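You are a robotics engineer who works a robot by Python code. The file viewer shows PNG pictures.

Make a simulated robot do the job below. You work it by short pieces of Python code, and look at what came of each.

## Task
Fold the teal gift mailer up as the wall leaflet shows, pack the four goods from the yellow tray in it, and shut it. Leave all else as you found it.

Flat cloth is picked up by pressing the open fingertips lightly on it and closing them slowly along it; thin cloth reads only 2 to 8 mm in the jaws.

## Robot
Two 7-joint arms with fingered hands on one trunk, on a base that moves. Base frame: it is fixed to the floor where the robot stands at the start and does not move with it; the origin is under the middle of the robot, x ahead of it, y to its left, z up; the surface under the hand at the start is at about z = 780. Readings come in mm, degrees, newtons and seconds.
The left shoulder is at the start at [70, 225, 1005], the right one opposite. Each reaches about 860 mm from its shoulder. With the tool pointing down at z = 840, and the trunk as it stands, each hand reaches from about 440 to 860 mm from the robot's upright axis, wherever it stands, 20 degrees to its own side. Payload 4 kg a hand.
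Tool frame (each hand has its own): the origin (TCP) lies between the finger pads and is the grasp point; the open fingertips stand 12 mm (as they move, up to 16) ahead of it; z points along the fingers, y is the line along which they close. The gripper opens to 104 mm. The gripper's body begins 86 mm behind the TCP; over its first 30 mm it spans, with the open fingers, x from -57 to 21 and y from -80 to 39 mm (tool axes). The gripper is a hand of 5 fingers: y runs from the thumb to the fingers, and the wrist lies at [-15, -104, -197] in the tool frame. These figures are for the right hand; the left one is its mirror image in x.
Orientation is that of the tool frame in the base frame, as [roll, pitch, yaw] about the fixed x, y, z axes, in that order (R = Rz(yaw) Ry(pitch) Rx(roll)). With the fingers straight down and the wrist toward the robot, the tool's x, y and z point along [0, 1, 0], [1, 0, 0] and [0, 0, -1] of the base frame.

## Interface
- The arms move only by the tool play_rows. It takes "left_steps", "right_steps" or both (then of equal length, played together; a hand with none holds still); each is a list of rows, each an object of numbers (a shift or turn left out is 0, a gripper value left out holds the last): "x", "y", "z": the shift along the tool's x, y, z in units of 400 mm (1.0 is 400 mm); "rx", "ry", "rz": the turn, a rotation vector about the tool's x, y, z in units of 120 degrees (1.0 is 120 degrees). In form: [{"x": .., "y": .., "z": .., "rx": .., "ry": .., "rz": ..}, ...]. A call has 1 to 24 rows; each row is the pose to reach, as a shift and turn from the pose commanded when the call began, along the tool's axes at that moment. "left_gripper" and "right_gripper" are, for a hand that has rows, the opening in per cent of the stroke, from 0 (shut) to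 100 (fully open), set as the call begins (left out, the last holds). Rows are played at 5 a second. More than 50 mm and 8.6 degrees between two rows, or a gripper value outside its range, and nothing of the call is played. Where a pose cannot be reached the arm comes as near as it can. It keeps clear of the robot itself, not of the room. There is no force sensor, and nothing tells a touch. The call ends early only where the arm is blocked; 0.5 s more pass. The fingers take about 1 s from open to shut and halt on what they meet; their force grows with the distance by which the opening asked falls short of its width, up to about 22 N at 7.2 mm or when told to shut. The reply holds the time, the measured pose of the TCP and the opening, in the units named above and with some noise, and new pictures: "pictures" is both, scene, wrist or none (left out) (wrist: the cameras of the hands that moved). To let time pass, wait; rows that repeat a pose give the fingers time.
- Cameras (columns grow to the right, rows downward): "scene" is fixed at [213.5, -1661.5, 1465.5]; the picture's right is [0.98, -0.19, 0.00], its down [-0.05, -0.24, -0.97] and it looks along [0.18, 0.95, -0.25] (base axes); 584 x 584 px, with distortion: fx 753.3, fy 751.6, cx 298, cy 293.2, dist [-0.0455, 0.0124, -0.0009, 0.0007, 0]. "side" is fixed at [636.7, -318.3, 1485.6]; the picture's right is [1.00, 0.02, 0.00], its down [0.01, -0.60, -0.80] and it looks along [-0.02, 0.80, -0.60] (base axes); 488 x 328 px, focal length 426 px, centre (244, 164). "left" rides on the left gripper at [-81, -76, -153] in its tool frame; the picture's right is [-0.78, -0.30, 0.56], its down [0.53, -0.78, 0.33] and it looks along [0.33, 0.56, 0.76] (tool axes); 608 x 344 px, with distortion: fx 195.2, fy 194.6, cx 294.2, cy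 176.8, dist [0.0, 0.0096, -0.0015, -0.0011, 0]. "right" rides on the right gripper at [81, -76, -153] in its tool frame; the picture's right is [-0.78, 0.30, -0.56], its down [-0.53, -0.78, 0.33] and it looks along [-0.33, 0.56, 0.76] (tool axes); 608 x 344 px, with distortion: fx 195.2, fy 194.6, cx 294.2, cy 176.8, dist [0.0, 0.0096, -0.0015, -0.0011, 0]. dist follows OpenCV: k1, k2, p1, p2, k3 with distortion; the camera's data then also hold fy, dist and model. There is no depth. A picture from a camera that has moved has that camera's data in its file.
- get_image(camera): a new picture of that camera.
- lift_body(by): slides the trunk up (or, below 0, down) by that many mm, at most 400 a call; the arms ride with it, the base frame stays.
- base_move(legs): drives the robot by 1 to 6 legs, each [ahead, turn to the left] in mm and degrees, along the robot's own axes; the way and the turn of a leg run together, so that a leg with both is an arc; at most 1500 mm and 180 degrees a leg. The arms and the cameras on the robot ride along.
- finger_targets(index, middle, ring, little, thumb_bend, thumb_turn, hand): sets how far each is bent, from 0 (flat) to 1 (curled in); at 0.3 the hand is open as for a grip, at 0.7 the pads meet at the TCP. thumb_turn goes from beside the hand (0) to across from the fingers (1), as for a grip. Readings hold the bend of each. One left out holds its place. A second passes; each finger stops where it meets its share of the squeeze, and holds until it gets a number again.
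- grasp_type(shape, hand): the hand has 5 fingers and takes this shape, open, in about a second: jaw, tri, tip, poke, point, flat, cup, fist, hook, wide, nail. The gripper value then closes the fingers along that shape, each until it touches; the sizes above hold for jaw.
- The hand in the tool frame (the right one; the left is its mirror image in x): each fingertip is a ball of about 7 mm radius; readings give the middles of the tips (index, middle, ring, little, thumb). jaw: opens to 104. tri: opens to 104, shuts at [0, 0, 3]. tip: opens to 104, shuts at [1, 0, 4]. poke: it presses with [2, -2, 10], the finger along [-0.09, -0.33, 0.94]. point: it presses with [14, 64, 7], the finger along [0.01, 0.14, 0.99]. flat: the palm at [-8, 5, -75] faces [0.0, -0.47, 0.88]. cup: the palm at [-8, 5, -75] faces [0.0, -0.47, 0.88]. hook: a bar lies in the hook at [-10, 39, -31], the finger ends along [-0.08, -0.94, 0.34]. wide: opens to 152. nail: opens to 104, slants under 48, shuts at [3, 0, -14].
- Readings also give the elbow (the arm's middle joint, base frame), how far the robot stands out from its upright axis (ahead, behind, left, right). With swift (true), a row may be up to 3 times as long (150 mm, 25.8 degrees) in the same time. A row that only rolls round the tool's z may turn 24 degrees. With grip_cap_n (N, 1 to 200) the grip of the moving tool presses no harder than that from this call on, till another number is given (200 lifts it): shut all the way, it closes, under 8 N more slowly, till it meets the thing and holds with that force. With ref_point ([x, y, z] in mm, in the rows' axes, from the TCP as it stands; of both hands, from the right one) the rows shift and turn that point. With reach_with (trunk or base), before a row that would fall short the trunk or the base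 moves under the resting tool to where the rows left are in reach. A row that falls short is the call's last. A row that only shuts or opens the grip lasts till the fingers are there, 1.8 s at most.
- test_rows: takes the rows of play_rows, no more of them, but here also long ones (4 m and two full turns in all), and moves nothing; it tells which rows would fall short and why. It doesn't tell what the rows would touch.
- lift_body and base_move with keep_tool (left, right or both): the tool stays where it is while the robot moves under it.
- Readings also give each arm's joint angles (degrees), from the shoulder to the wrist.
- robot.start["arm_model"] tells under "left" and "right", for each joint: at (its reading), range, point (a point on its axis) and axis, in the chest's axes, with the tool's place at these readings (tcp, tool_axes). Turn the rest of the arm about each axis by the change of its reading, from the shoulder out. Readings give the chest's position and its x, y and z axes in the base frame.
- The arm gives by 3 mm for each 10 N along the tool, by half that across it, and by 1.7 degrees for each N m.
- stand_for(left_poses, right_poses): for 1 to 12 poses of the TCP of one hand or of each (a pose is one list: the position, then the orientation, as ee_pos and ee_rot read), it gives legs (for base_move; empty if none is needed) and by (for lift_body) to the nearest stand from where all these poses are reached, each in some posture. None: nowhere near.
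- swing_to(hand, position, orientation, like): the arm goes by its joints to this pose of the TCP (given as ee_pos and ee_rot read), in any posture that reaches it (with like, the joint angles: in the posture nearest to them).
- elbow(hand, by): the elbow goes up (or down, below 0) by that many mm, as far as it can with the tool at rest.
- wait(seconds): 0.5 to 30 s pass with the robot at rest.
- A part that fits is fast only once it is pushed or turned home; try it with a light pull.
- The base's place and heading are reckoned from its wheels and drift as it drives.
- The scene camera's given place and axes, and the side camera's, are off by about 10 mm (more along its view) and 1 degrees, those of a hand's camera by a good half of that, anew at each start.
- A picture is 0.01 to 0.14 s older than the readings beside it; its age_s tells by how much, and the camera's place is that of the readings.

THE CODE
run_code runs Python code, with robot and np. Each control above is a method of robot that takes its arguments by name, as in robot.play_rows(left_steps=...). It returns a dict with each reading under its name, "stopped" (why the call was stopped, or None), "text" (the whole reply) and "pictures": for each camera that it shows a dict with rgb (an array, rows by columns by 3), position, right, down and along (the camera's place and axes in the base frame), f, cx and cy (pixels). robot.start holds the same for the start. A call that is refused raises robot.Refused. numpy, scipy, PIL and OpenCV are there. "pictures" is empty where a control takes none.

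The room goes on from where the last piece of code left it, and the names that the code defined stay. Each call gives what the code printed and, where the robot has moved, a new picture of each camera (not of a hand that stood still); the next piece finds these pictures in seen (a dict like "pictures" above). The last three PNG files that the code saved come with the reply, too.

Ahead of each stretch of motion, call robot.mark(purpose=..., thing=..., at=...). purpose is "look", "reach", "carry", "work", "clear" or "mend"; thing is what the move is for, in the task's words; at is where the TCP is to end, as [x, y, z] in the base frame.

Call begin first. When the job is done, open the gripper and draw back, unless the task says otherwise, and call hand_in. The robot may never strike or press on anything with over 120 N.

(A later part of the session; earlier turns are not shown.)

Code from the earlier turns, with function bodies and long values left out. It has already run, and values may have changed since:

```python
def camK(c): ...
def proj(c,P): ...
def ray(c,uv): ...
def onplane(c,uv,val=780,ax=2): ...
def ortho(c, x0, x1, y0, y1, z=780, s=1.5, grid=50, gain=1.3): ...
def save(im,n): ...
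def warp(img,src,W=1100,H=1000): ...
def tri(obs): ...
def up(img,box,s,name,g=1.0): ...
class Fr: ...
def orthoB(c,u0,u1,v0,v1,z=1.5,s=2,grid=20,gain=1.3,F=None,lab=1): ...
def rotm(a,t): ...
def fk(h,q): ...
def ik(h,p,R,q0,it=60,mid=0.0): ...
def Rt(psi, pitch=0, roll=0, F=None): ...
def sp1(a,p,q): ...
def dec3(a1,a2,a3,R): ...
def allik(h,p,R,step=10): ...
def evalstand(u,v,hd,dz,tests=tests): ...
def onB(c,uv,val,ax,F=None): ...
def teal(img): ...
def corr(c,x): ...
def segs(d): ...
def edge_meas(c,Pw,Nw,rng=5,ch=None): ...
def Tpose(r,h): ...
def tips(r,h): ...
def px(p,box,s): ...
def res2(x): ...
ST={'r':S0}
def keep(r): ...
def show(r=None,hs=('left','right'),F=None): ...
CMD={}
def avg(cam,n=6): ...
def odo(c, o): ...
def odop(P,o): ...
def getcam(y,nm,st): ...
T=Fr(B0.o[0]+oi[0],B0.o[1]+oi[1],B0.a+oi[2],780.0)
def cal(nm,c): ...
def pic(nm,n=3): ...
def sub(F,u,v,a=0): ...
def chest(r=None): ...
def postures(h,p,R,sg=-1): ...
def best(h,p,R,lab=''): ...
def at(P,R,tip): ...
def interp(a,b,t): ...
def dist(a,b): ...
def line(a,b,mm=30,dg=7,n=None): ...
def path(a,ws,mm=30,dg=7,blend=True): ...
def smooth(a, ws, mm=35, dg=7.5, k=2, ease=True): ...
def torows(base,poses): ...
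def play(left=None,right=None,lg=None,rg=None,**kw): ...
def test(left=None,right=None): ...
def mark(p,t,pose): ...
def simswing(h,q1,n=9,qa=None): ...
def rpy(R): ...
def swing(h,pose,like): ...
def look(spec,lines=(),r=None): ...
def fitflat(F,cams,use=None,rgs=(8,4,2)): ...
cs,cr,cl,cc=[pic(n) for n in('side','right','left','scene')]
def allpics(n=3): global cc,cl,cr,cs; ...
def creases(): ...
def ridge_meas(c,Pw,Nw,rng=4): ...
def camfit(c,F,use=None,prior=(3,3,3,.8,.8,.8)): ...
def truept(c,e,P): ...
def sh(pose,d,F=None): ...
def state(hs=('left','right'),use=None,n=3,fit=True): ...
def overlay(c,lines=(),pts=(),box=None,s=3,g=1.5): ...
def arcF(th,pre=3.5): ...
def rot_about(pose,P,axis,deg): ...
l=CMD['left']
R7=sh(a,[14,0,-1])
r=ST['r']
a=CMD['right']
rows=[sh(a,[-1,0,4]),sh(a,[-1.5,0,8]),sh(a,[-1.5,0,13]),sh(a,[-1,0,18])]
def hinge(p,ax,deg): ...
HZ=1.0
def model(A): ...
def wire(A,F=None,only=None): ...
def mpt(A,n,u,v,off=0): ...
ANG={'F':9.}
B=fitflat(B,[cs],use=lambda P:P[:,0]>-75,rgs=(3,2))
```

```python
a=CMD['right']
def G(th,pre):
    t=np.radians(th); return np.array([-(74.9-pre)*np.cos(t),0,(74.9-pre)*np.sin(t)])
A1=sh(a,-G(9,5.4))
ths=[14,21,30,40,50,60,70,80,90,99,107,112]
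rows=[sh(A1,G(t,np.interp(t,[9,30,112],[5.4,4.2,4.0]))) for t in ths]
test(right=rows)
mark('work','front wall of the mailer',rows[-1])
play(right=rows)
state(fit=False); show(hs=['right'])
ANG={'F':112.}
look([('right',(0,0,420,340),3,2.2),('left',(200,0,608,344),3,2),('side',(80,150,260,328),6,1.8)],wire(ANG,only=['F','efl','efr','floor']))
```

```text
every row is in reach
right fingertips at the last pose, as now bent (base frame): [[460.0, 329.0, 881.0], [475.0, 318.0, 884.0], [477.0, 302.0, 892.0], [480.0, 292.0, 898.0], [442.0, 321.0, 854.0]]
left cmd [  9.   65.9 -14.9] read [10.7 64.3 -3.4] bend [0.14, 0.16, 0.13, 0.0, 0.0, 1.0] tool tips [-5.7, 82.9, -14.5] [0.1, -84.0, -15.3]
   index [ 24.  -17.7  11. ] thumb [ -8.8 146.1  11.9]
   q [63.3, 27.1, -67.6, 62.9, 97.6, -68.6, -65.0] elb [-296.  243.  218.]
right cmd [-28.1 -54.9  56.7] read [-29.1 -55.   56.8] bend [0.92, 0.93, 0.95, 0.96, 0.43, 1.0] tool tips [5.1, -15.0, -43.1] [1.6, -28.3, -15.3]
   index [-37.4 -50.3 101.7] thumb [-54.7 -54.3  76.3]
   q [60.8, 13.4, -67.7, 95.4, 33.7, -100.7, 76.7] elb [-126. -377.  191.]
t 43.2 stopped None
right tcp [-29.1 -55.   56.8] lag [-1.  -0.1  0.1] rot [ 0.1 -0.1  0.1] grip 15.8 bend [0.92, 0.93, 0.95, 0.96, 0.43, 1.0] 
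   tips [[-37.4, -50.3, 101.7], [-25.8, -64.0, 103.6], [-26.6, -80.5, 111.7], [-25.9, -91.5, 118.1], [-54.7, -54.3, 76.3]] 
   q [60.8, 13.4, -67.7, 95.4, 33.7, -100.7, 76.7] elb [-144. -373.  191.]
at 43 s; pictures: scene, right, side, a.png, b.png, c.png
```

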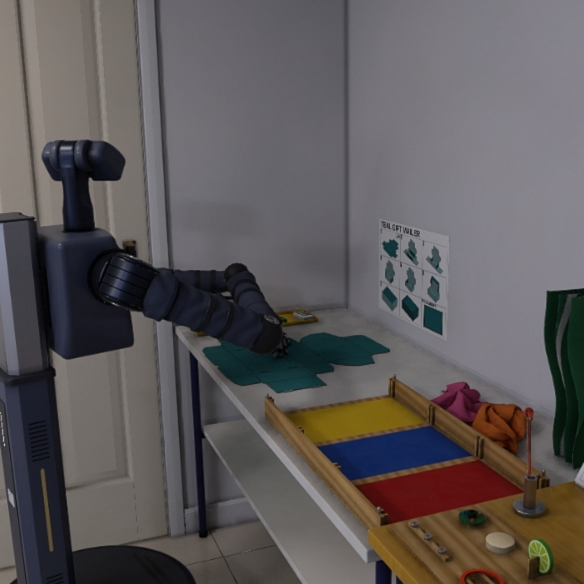

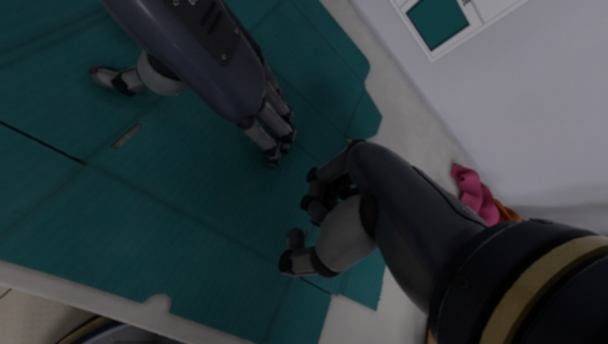

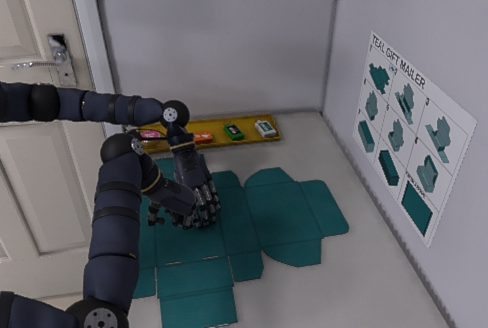

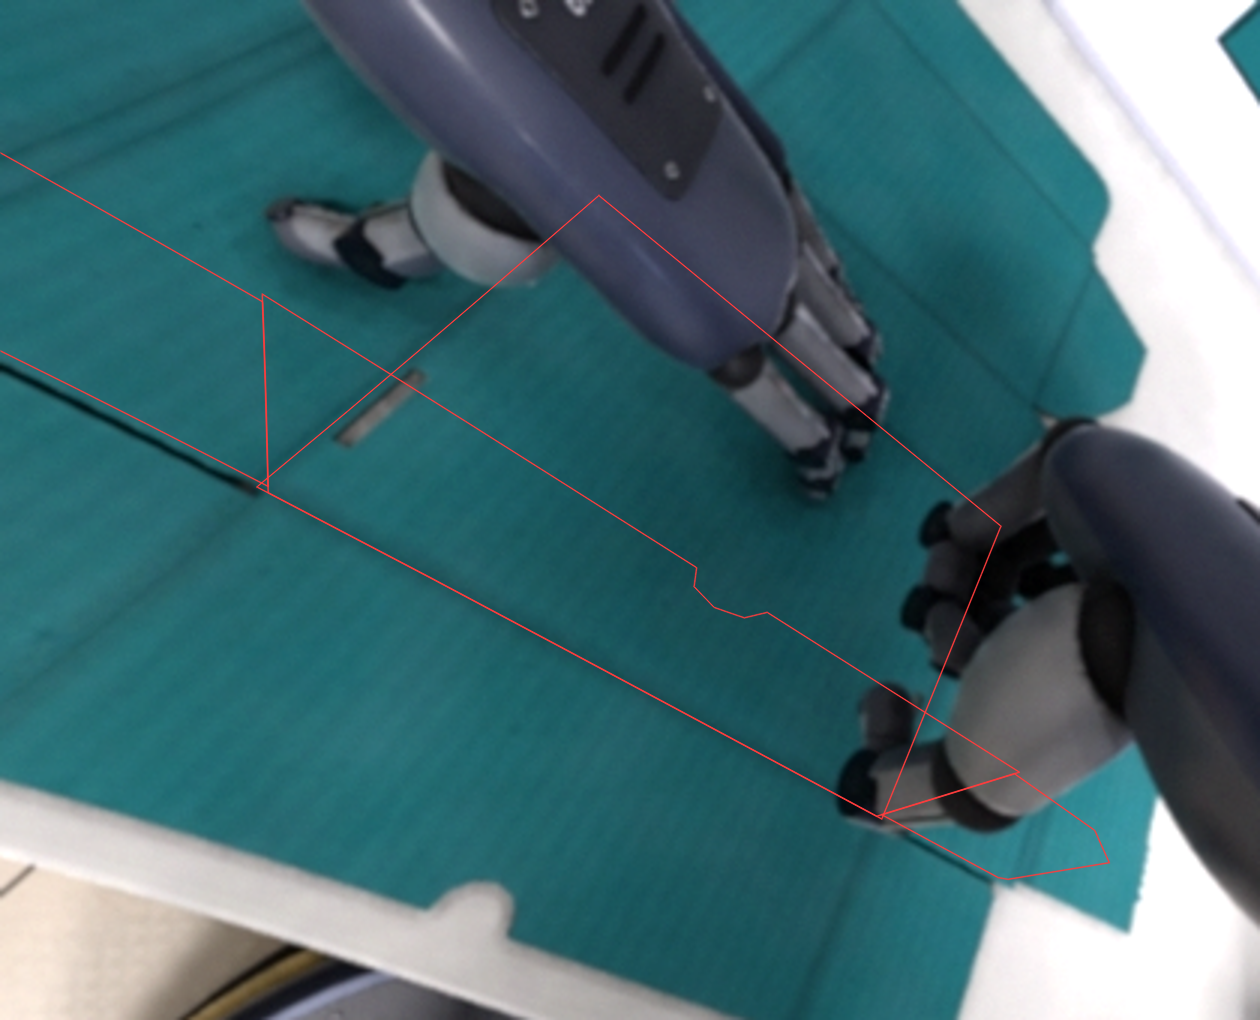

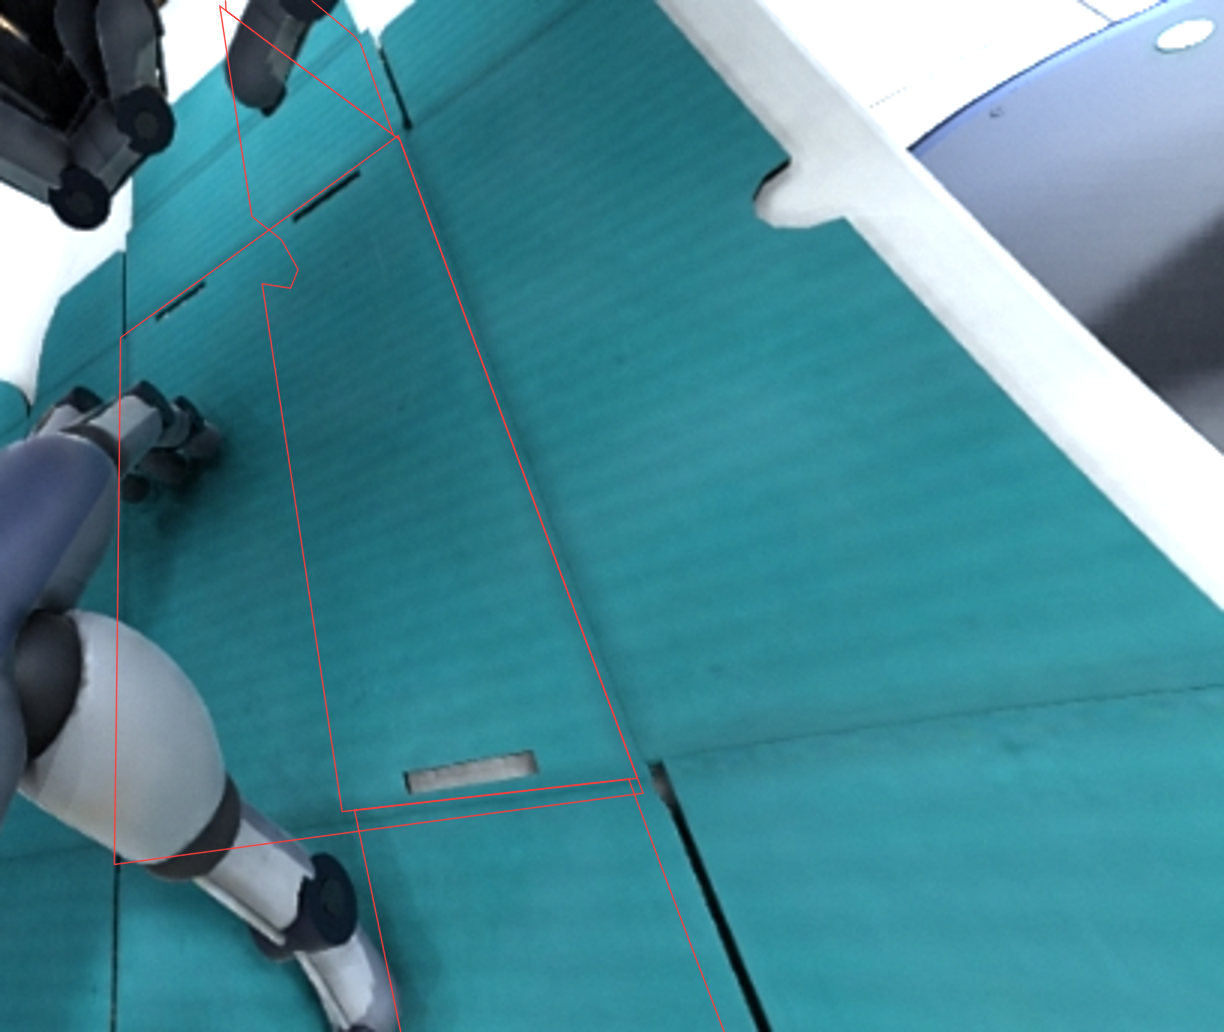

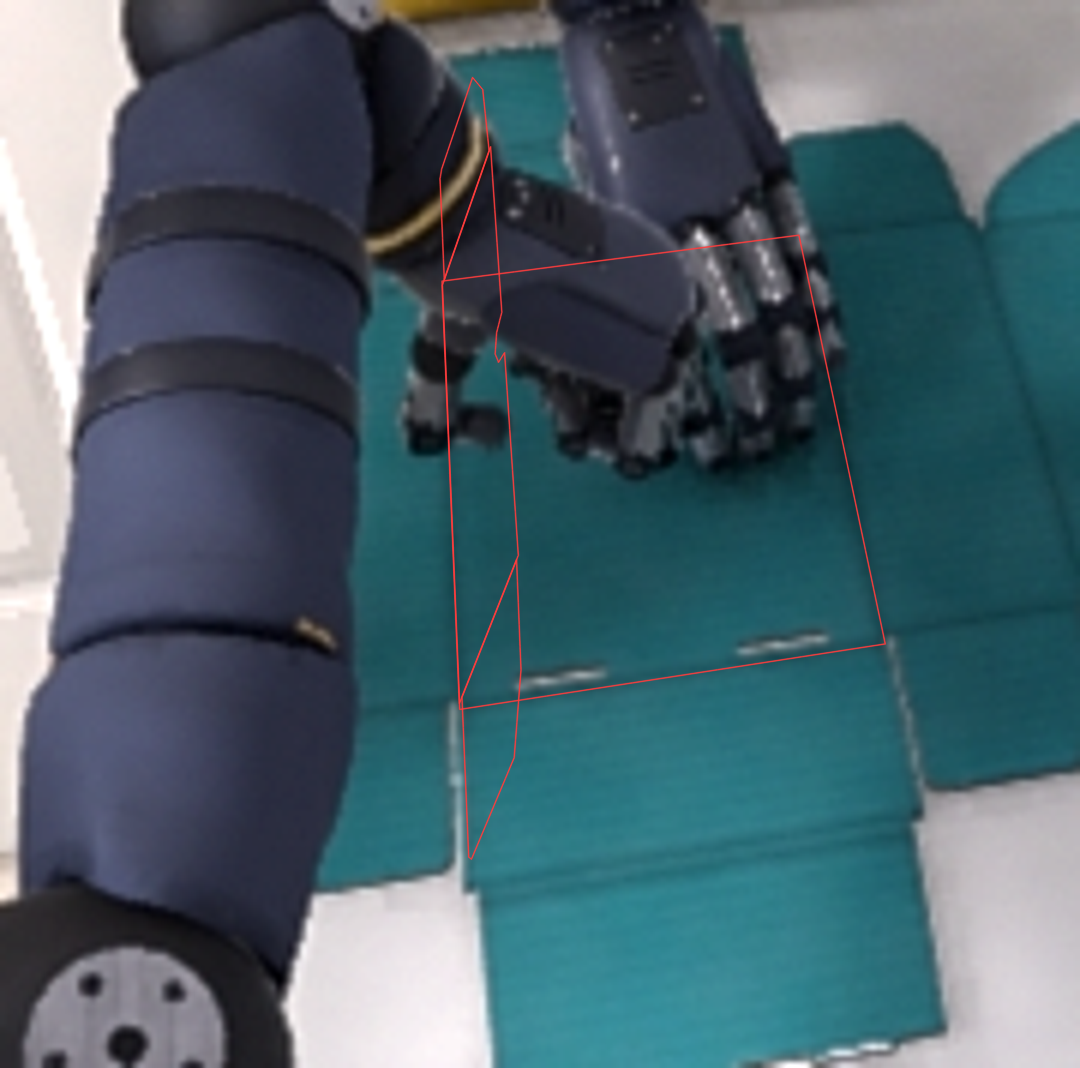

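```python
B=fitflat(B,[cs],rgs=(3,2))
TH=np.array([1.6,-28.3,-15.3]); Rr=Rt(1,-9,F=B); vv=-32
def nailF(th,pre):
    t=np.radians(th); r_=74.9-pre
    return at(B.w([-74.7-r_*np.cos(t)-5.5,vv,1+r_*np.sin(t)+6.5]),Rr,TH)
P_=lambda u,z: at(B.w([u,vv,z]),Rr,TH)
l=CMD['left']; L7=sh(rot_about(l,l[0],l[1][:,0],-1.5),[0,0,-1])
rp=smooth(CMD['right'],[P_(-150,45),P_(-160,18)],mm=30,k=1)+[P_(-160,8),P_(-159,3)]
rp2=[P_(-154,3),P_(-149.5,3),P_(-146.5,3),P_(-146.5,3),nailF(0,8),nailF(5,8),nailF(12,8),nailF(19,8),nailF(25,8)]
mark('mend','front wall of the mailer',rp[-1])
play(left=line(l,L7,n=3),right=rp+rp2)
state(fit=False); show(hs=['right'])
ANG={'F':25.}
look([('right',(0,0,420,340),3,2.2),('left',(300,0,560,200),5,2),('side',(80,150,260,328),6,1.8)],wire(ANG,only=['F','efl','efr','floor']))
```

```text
blank at [6.8 0.7 0. ] 1.71 n [68] rms 0.11
left cmd [  8.9  65.9 -15.9] read [10.3 63.7 -4.6] bend [0.14, 0.16, 0.13, 0.0, 0.0, 1.0] tool tips [-5.7, 82.9, -14.5] [-1.3, -84.3, -14.5]
   index [ 24.1 -18.   10.7] thumb [-11.  145.5   9. ]
   q [62.7, 27.3, -67.2, 62.9, 97.9, -68.0, -65.2] elb [-301.  246.  211.]
right cmd [-115.2  -33.2   16.2] read [-115.2  -33.5   14.6] bend [0.92, 0.93, 0.95, 0.96, 0.43, 1.0] tool tips [5.1, -15.0, -43.1] [1.6, -28.3, -15.3]
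   index [-123.4  -28.4   59.5] thumb [-140.8  -32.2   34.1]
   q [59.9, 10.7, -80.7, 103.2, 33.4, -102.8, 94.0] elb [-132. -360.  182.]
t 47.0 stopped None
right tcp [-115.2  -33.5   14.6] lag [ 0.  -0.3 -1.6] rot [-0.1 -0.1 -0.2] grip 15.8 bend [0.92, 0.93, 0.95, 0.96, 0.43, 1.0] 
   tips [[-123.4, -28.4, 59.5], [-112.1, -42.4, 61.4], [-113.3, -58.8, 69.6], [-112.7, -69.7, 76.0], [-140.8, -32.2, 34.1]] 
   q [59.9, 10.7, -80.7, 103.2, 33.4, -102.8, 94.0] elb [-150. -357.  182.]
at 47 s; pictures: scene, right, side, a.png, b.png, c.png
```

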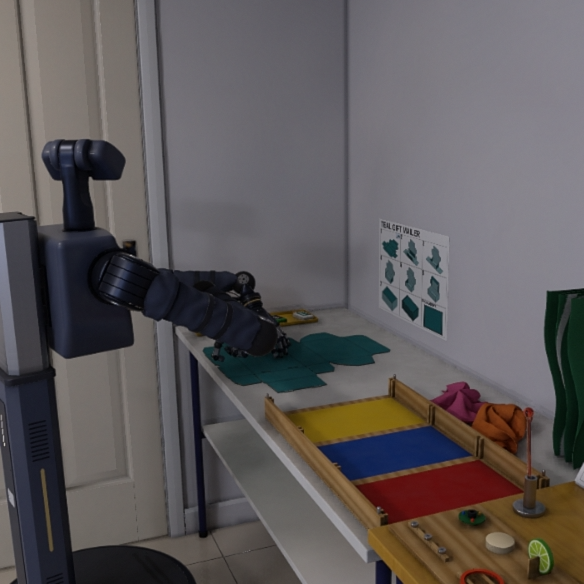

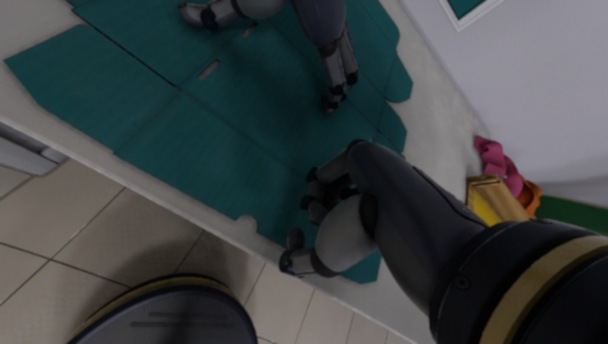

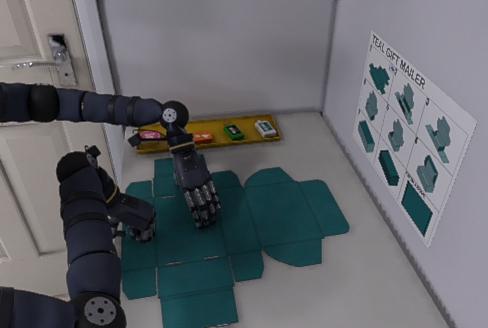

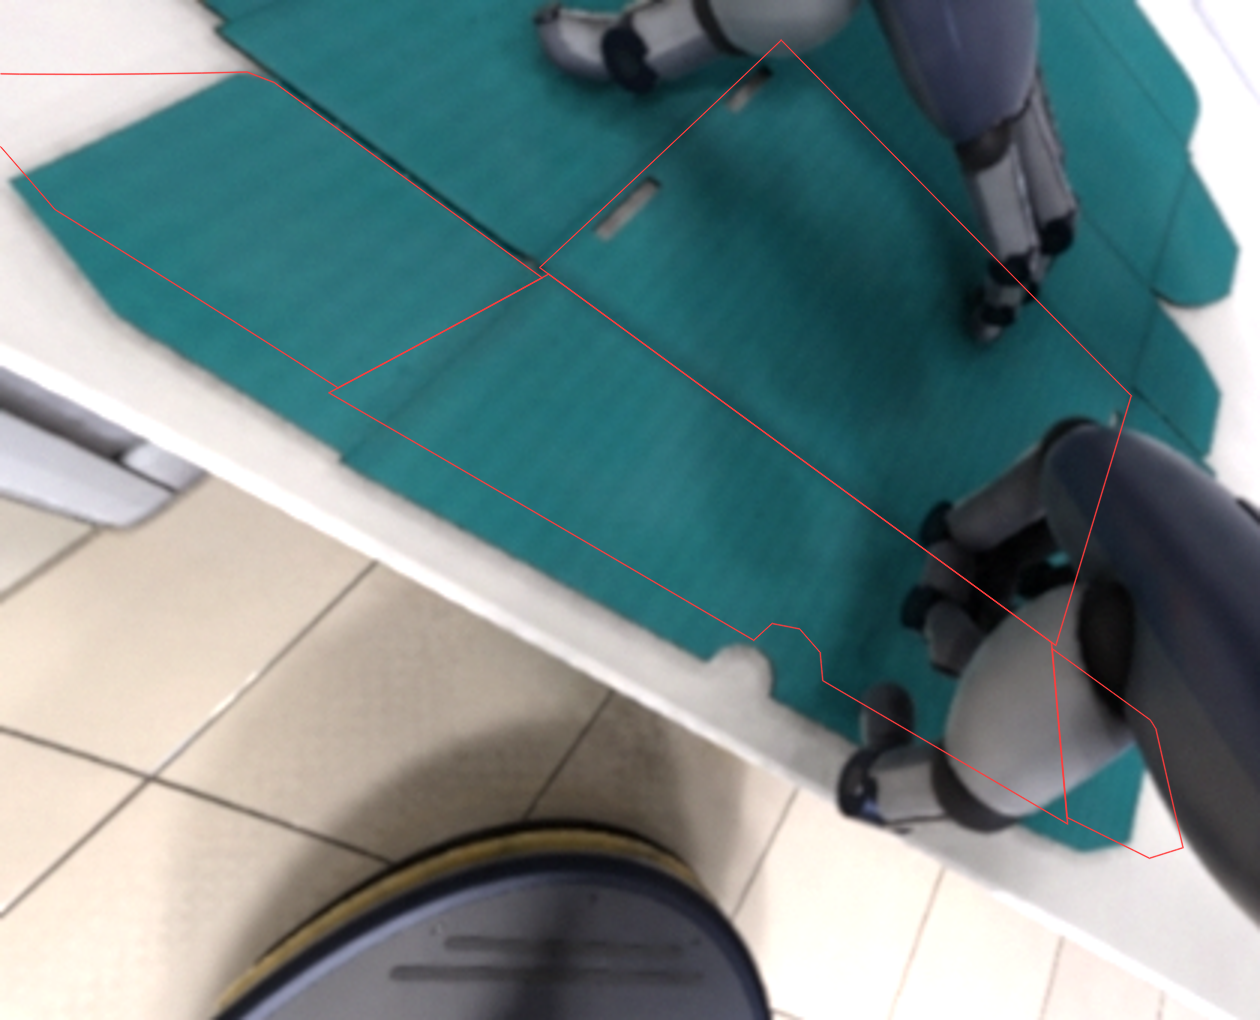

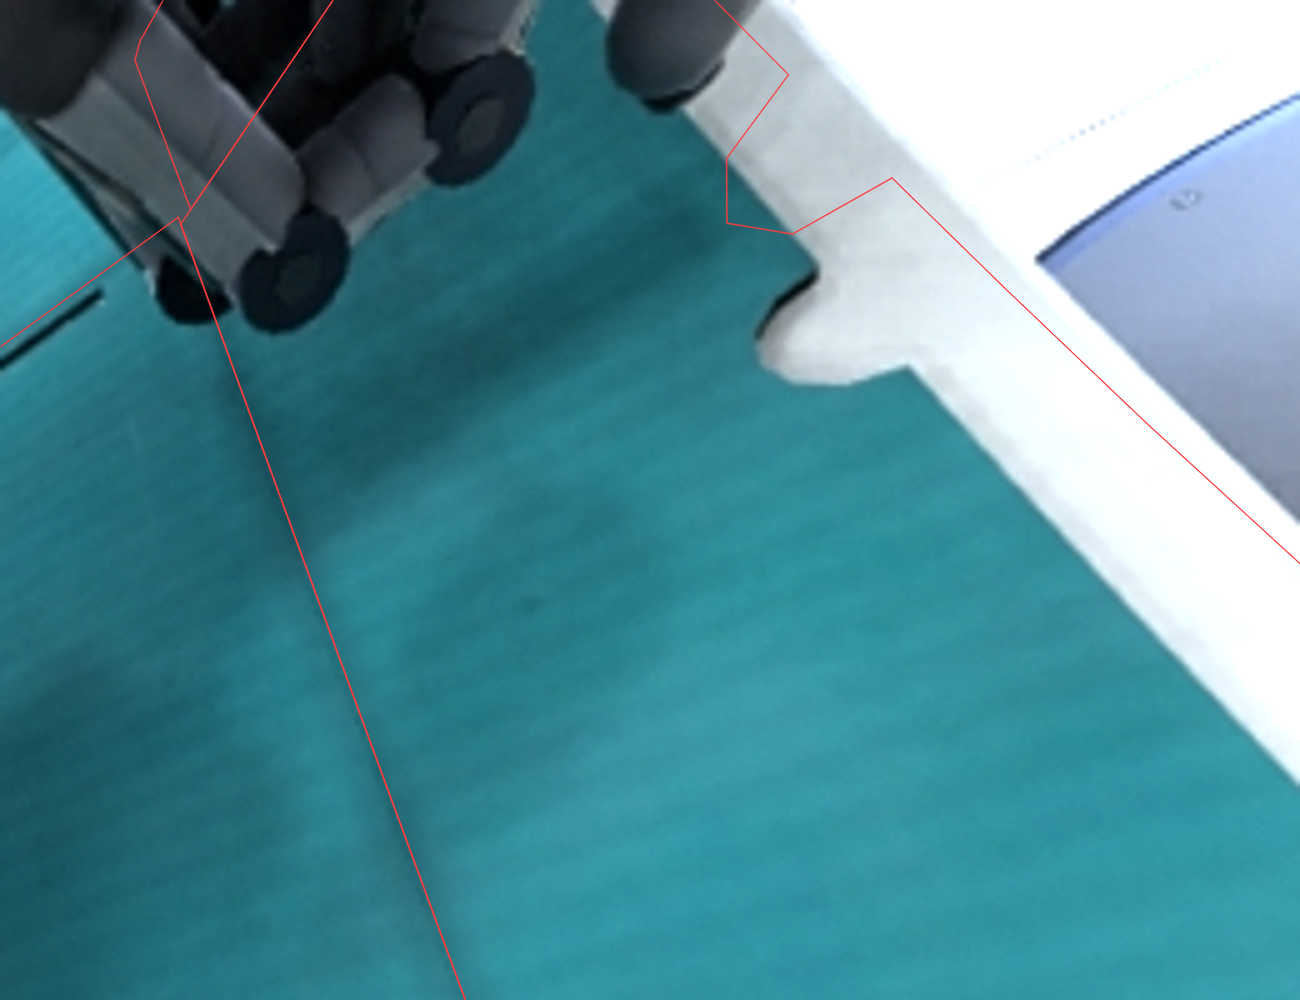

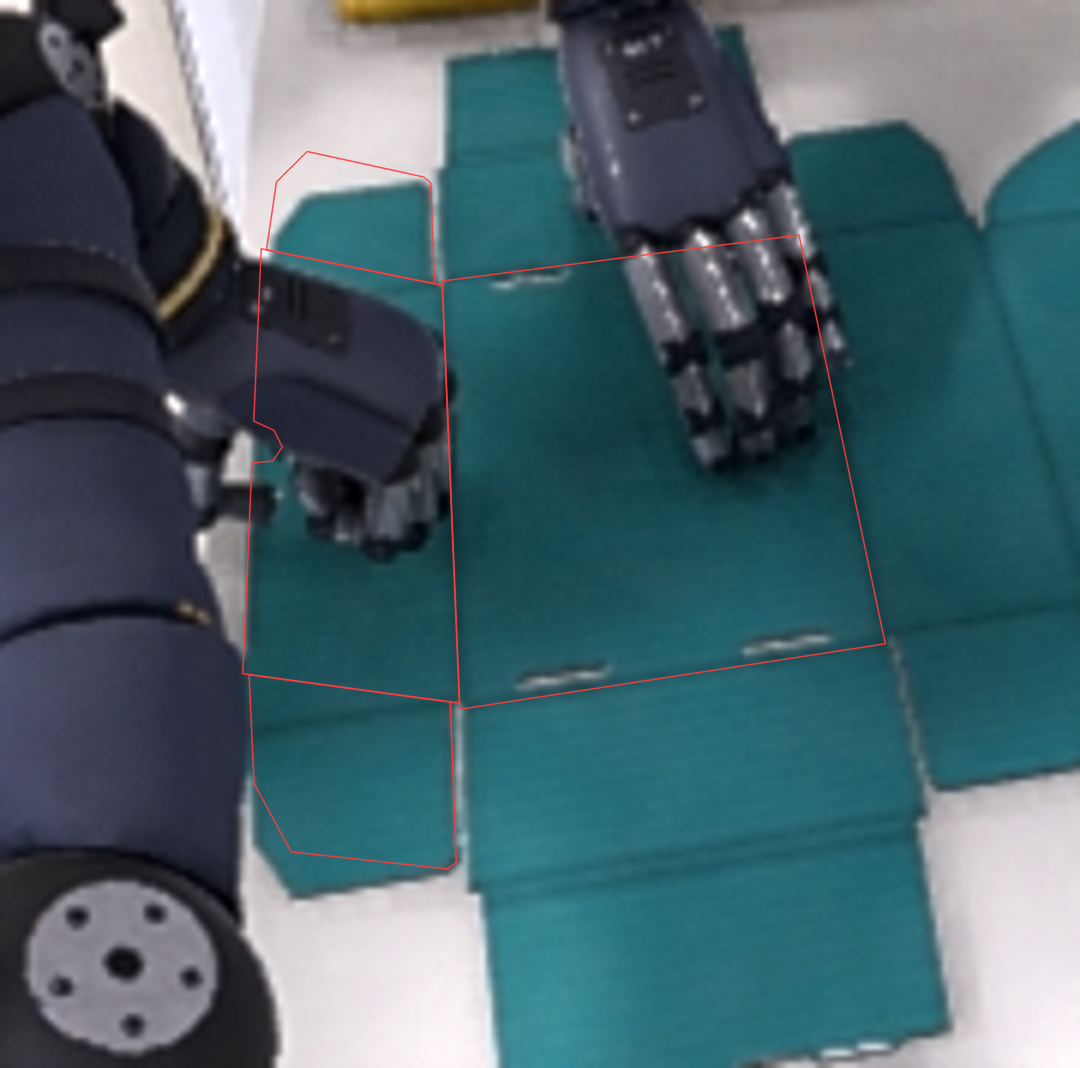

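```python
B=fitflat(B,[cs],rgs=(3,2))
LT=np.array([0.4,-83.8,-15.]); LF=np.array([11,81,-13.])
IX=np.array([1.7,27.3,-13.3])
RL2=Rt(-72,7,F=B); Rr2=Rt(12,-9,F=B)
Lq=lambda u,z: at(B.w([u,228,z]),RL2,LT); Rq=lambda u,z: at(B.w([u,-226,z]),Rr2,IX)
print(B.l(Lq(84,4)[0]+RL2@LF),B.l(Rq(84,4)[0]+Rr2@TH))
best('left',*Lq(84,4));best('right',*Rq(84,4));best('left',*Lq(35,4));best('right',*Rq(35,4))
lp=smooth(CMD['left'],[sh(CMD['left'],[5,5,28]),Lq(84,28),Lq(86,16)],mm=24,k=1)
rp=smooth(CMD['right'],[Rq(60,50),Rq(86,16)],mm=42,k=1)
print(len(lp),len(rp)); test(left=lp,right=rp)
```

```text
blank at [7.7 0.7 0. ] 1.85 n [86] rms 0.11
[144.70292446  75.47792931  22.09897549] [  30.61138624 -237.45033423   14.67313294]
 left unreachable
 right 17 mg 50 q [ 72  43 -89  94  51 -64  61] elb [-134. -534.  268.] wrist [   5. -263.  206.]
 left 27 mg 24 q [ 62   8  -3  26  50 -89 -92] elb [-255.  165.  212.] wrist [ 35. 274. 182.]
 right 16 mg 39 q [  81   46 -103  105   50  -62   74] elb [-133. -546.  303.] wrist [ -44. -264.  206.]
8 8
left hand would fall short: row 6, 7, 8 (row 6: the arm is stretched; short by 8.0 mm and 1.0 degrees; no clear posture reaches the last pose from here; it does with the base 100.0 mm ahead and 0.0 to the left; it does with the tool turned by [29.0, -7.0, 3.0] degrees about the base axes; with reach_with the robot looks for a place from which the rows are in reach)
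left fingertips at the last pose, as now bent (base frame): [[598.0, 482.0, 816.0], [612.0, 490.0, 814.0], [627.0, 499.0, 818.0], [638.0, 516.0, 838.0], [517.0, 627.0, 796.0]]
right fingertips at the last pose, as now bent (base frame): [[585.0, 172.0, 832.0], [601.0, 165.0, 834.0], [606.0, 149.0, 843.0], [611.0, 139.0, 849.0], [571.0, 162.0, 806.0]]
at 47 s; pictures: scene, side
```

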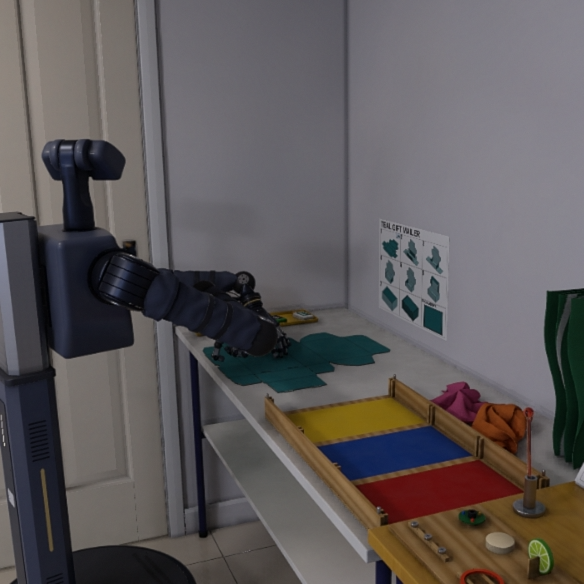

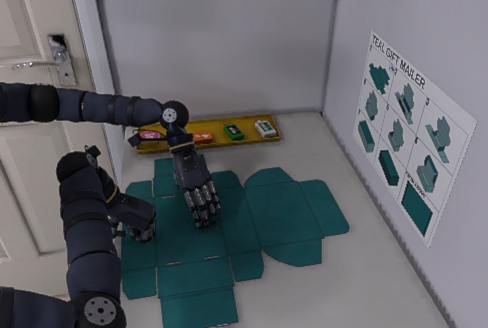

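```python
LI=np.array([-6,81.5,-13.5]); RL2=Rt(-25,-5,F=B)
Lq=lambda u,z: at(B.w([u,208,z]),RL2,LI)
best('left',*Lq(84,4));best('left',*Lq(35,4))
lp=smooth(CMD['left'],[sh(CMD['left'],[0,8,25]),Lq(80,32),Lq(85,17)],mm=36,dg=7.5,k=1)
rp=smooth(CMD['right'],[Rq(60,50),Rq(85,17)],mm=36,k=1)
print(len(lp),len(rp)); test(left=lp,right=rp)
mark('mend','teal gift mailer',rp[-1])
play(left=lp,right=rp,rg=38)
state(); show(F=T)
SHOWTIPS=True
look([('right',(150,60,420,300),4,2.2),('left',(160,60,430,344),4,2),('side',(100,120,300,328),5,1.8)])
```

```text
left 29 mg 64 q [ 70  46 -83  69  91 -48 -20] elb [-365.  321.  268.] wrist [-62. 297. 203.]
 left 26 mg 62 q [ 67  55 -81  82  86 -47 -14] elb [-411.  345.  270.] wrist [-111.  295.  203.]
9 9
every row is in reach
left fingertips at the last pose, as now bent (base frame): [[523.0, 608.0, 798.0], [527.0, 623.0, 796.0], [532.0, 641.0, 800.0], [531.0, 659.0, 822.0], [362.0, 647.0, 813.0]]
right fingertips at the last pose, as now bent (base frame): [[584.0, 172.0, 833.0], [600.0, 164.0, 835.0], [605.0, 149.0, 844.0], [610.0, 139.0, 850.0], [569.0, 162.0, 807.0]]
left cmd [ 12.9 248.2  10.7] read [ 14.7 246.6   9.7] bend [0.14, 0.16, 0.13, 0.0, 0.0, 1.0] tool tips [-5.7, 82.9, -14.5] [0.3, -83.4, -15.9]
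   cam tcp [ 14.6 248.3  10.9] index [ 88.2 207.8  18.1] thumb [-59.3 283.2  34. ] 53 34 1.13
   q [64.0, 45.6, -69.0, 70.2, 82.7, -55.1, -19.1] elb [-369.  318.  245.]
right cmd [  56.9 -233.7    8.1] read [  56.6 -234.5    8. ] bend [0.65, 0.93, 0.95, 0.96, 0.44, 1.0] tool tips [0.9, 27.5, -13.6] [1.9, -27.2, -14.8]
   cam tcp [  57.9 -234.5    6.2] index [  86.4 -227.7   15.3] thumb [  33.5 -237.5   25.2] 19 29 0.9
   q [61.4, 42.5, -72.6, 95.8, 46.6, -72.5, 54.5] elb [-142. -531.  231.]
t 50.0 stopped None
left tcp [ 14.4 247.6   9.7] lag [ 1.8 -1.6 -1. ] rot [ 0.1  0.2 -0.1] grip 152.1 bend [0.14, 0.16, 0.13, 0.0, 0.0, 1.0] 
   tips [[89.2, 209.3, 16.6], [95.6, 224.2, 15.1], [103.2, 239.3, 19.7], [106.3, 257.6, 40.2], [-60.4, 280.2, 33.1]] 
   q [64.0, 45.6, -69.0, 70.2, 82.7, -55.1, -19.1] elb [-369.  318.  245.]
right tcp [  71.9 -231.8    8. ] lag [-0.3 -0.8 -0.1] rot [-0.2 -0.  -0.2] grip 38.4 bend [0.65, 0.93, 0.95, 0.96, 0.44, 1.0] 
   tips [[100.1, -224.0, 17.1], [76.9, -239.7, 54.8], [79.5, -255.9, 63.0], [82.5, -266.5, 69.5], [47.6, -235.7, 26.9]] 
   q [61.4, 42.5, -72.6, 95.8, 46.6, -72.5, 54.5] elb [-142. -531.  231.]
at 50 s; pictures: scene, right, left, side, a.png, b.png, c.png
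```

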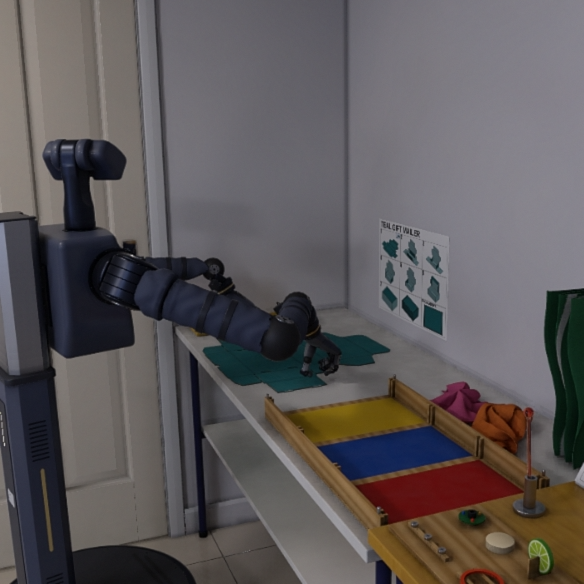

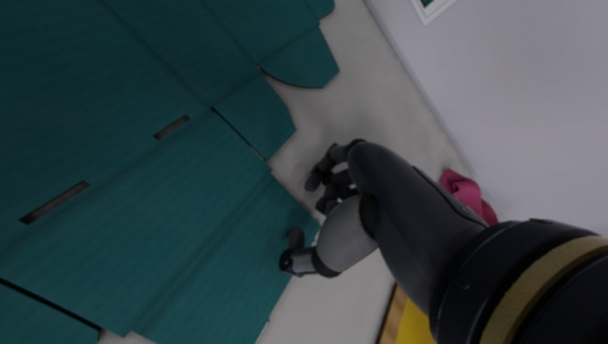

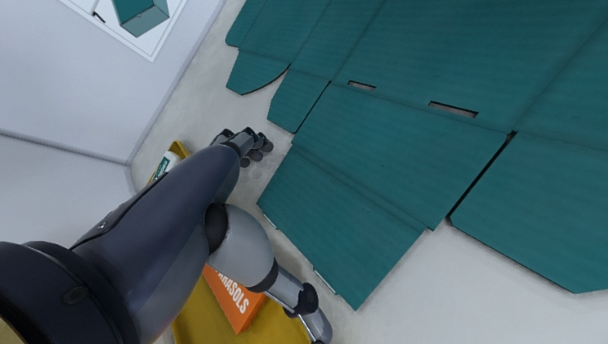

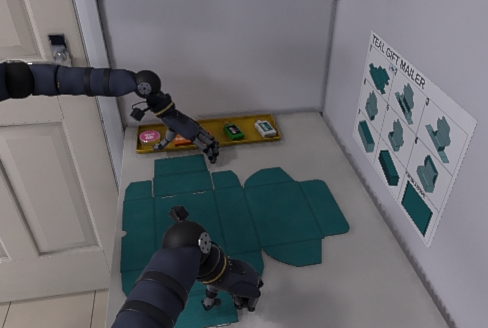

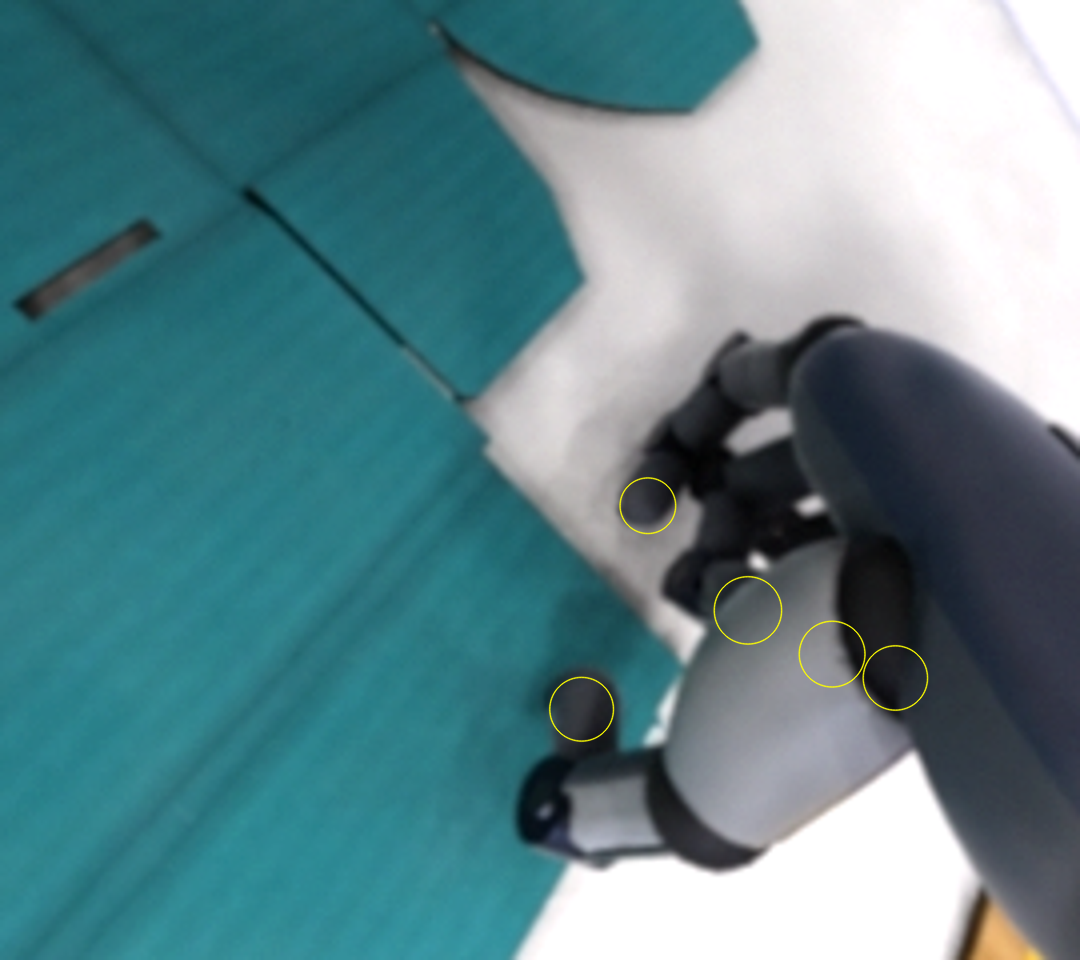

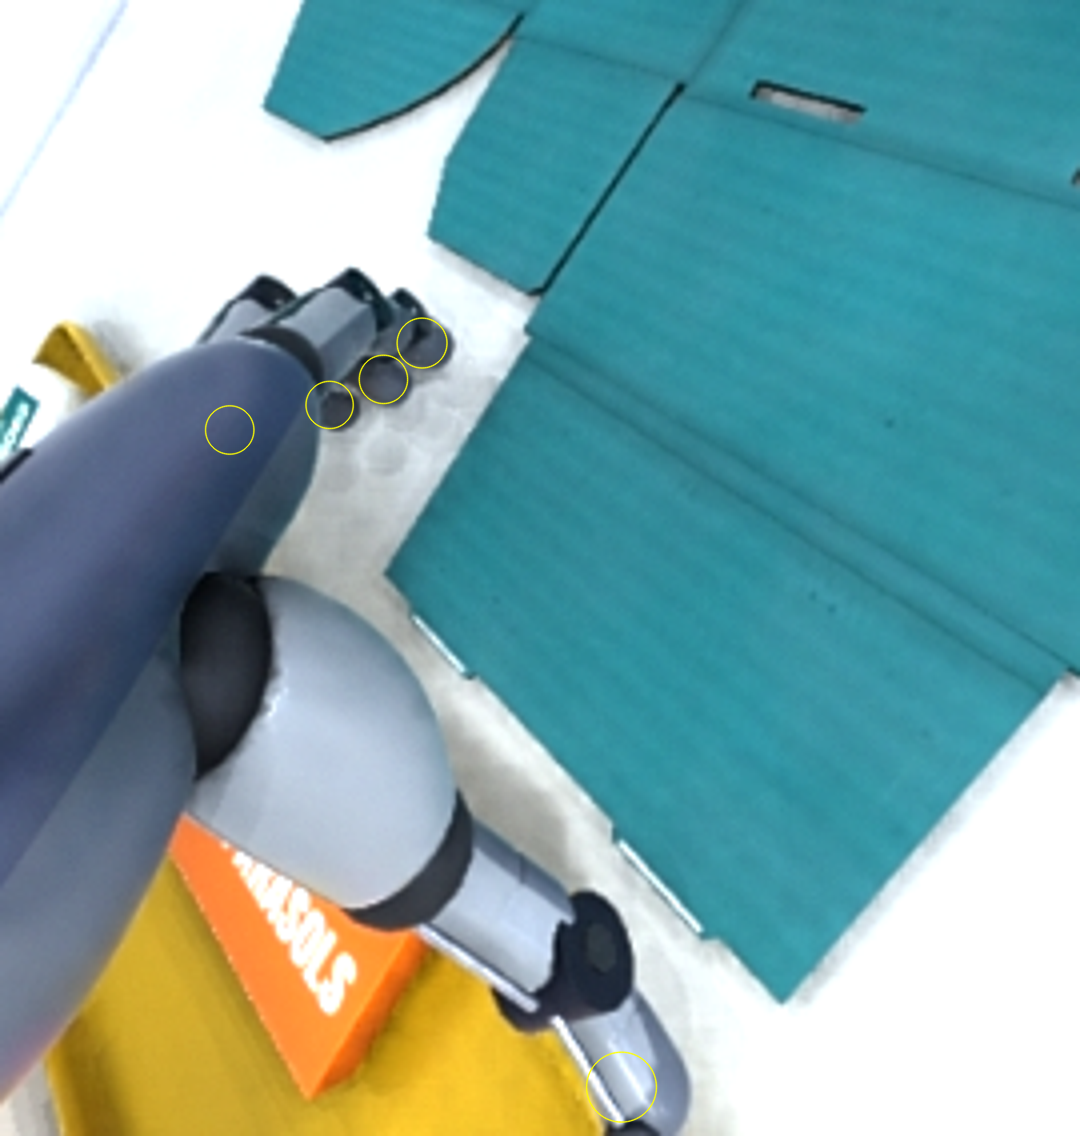

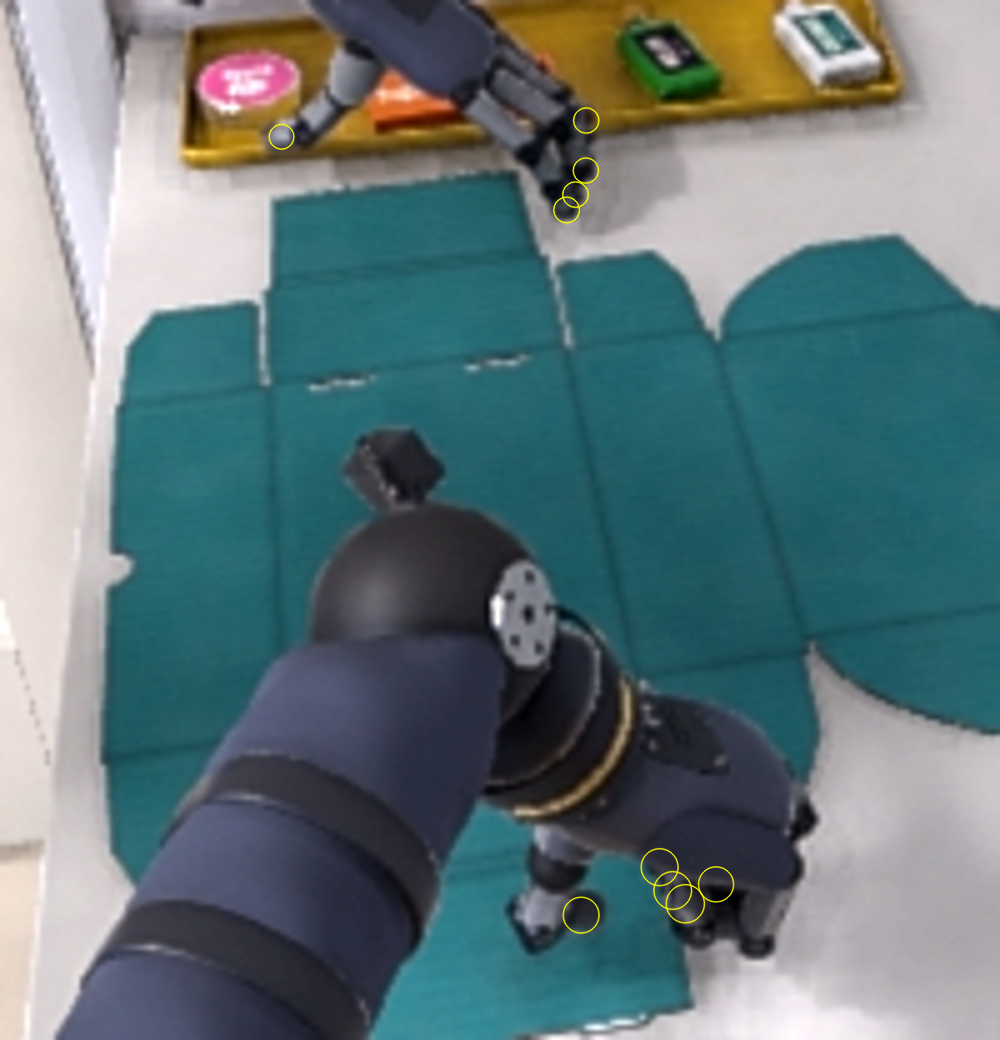

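```python
l=CMD['left'];a=CMD['right']
li=l[0]+l[1]@LI
l1=sh(rot_about(l,li,l[1][:,1],-6),[-3,-5,-13.5]); print(B.l(l1[0]+l1[1]@LI),B.l(l1[0]+l1[1]@LF),B.l(l1[0]+l1[1]@LT))
if B.l(l1[0]+l1[1]@LF)[2]<B.l(l1[0]+l1[1]@LI)[2]:
    l1=sh(rot_about(l,li,l[1][:,1],6),[-3,-5,-13.5]); print(B.l(l1[0]+l1[1]@LI),B.l(l1[0]+l1[1]@LF),B.l(l1[0]+l1[1]@LT))
a1=sh(a,[-1,0,-12])
ds=[0,-6,-14,-24,-34,-44,-51,-53]
lp=line(l,l1,n=2)+[sh(l1,[d,0,0]) for d in ds]; rp=line(a,a1,n=2)+[sh(a1,[d,0,0]) for d in ds]
mark('work','teal gift mailer',rp[-1])
play(left=lp,right=rp)
allpics(); B=fitflat(sub(B,-42,0),[cs]); state(fit=False); SHOWTIPS=False
look([('side',(80,120,370,328),4,1.8)],wire({}))
```

```text
[ 82.  203.    3.5] [ 88.49199319 218.56973615   1.27798724] [-64.42139837 278.47335537  18.72651395]
[ 82.  203.    3.5] [ 88.81689648 218.53356565   4.81843107] [-64.44823958 278.13986844  20.05938692]
blank at [-36.3  -2.    0. ] 2.48 n [85] rms 0.12
left cmd [  4.3 245.8  -2.1] read [  3.5 244.9  -1. ] bend [0.14, 0.16, 0.13, 0.0, 0.0, 1.0] tool tips [-5.7, 83.2, -14.6] [0.3, -83.4, -15.9]
   index [ 76.2 202.2   6.5] thumb [-71.1 278.9  21.2]
   q [60.1, 56.3, -72.3, 89.6, 71.4, -49.3, -6.8] elb [-427.  346.  251.]
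right cmd [  44.4 -232.9   -3.9] read [  44.5 -233.2   -2.3] bend [0.64, 0.93, 0.95, 0.96, 0.44, 1.0] tool tips [0.9, 27.5, -13.6] [1.9, -27.2, -14.8]
   index [  73.1 -226.6    6.9] thumb [  20.  -236.    16.5]
   q [58.7, 46.1, -74.8, 106.9, 42.5, -74.6, 62.7] elb [-159. -551.  222.]
at 52 s; pictures: scene, right, left, side, a.png
```

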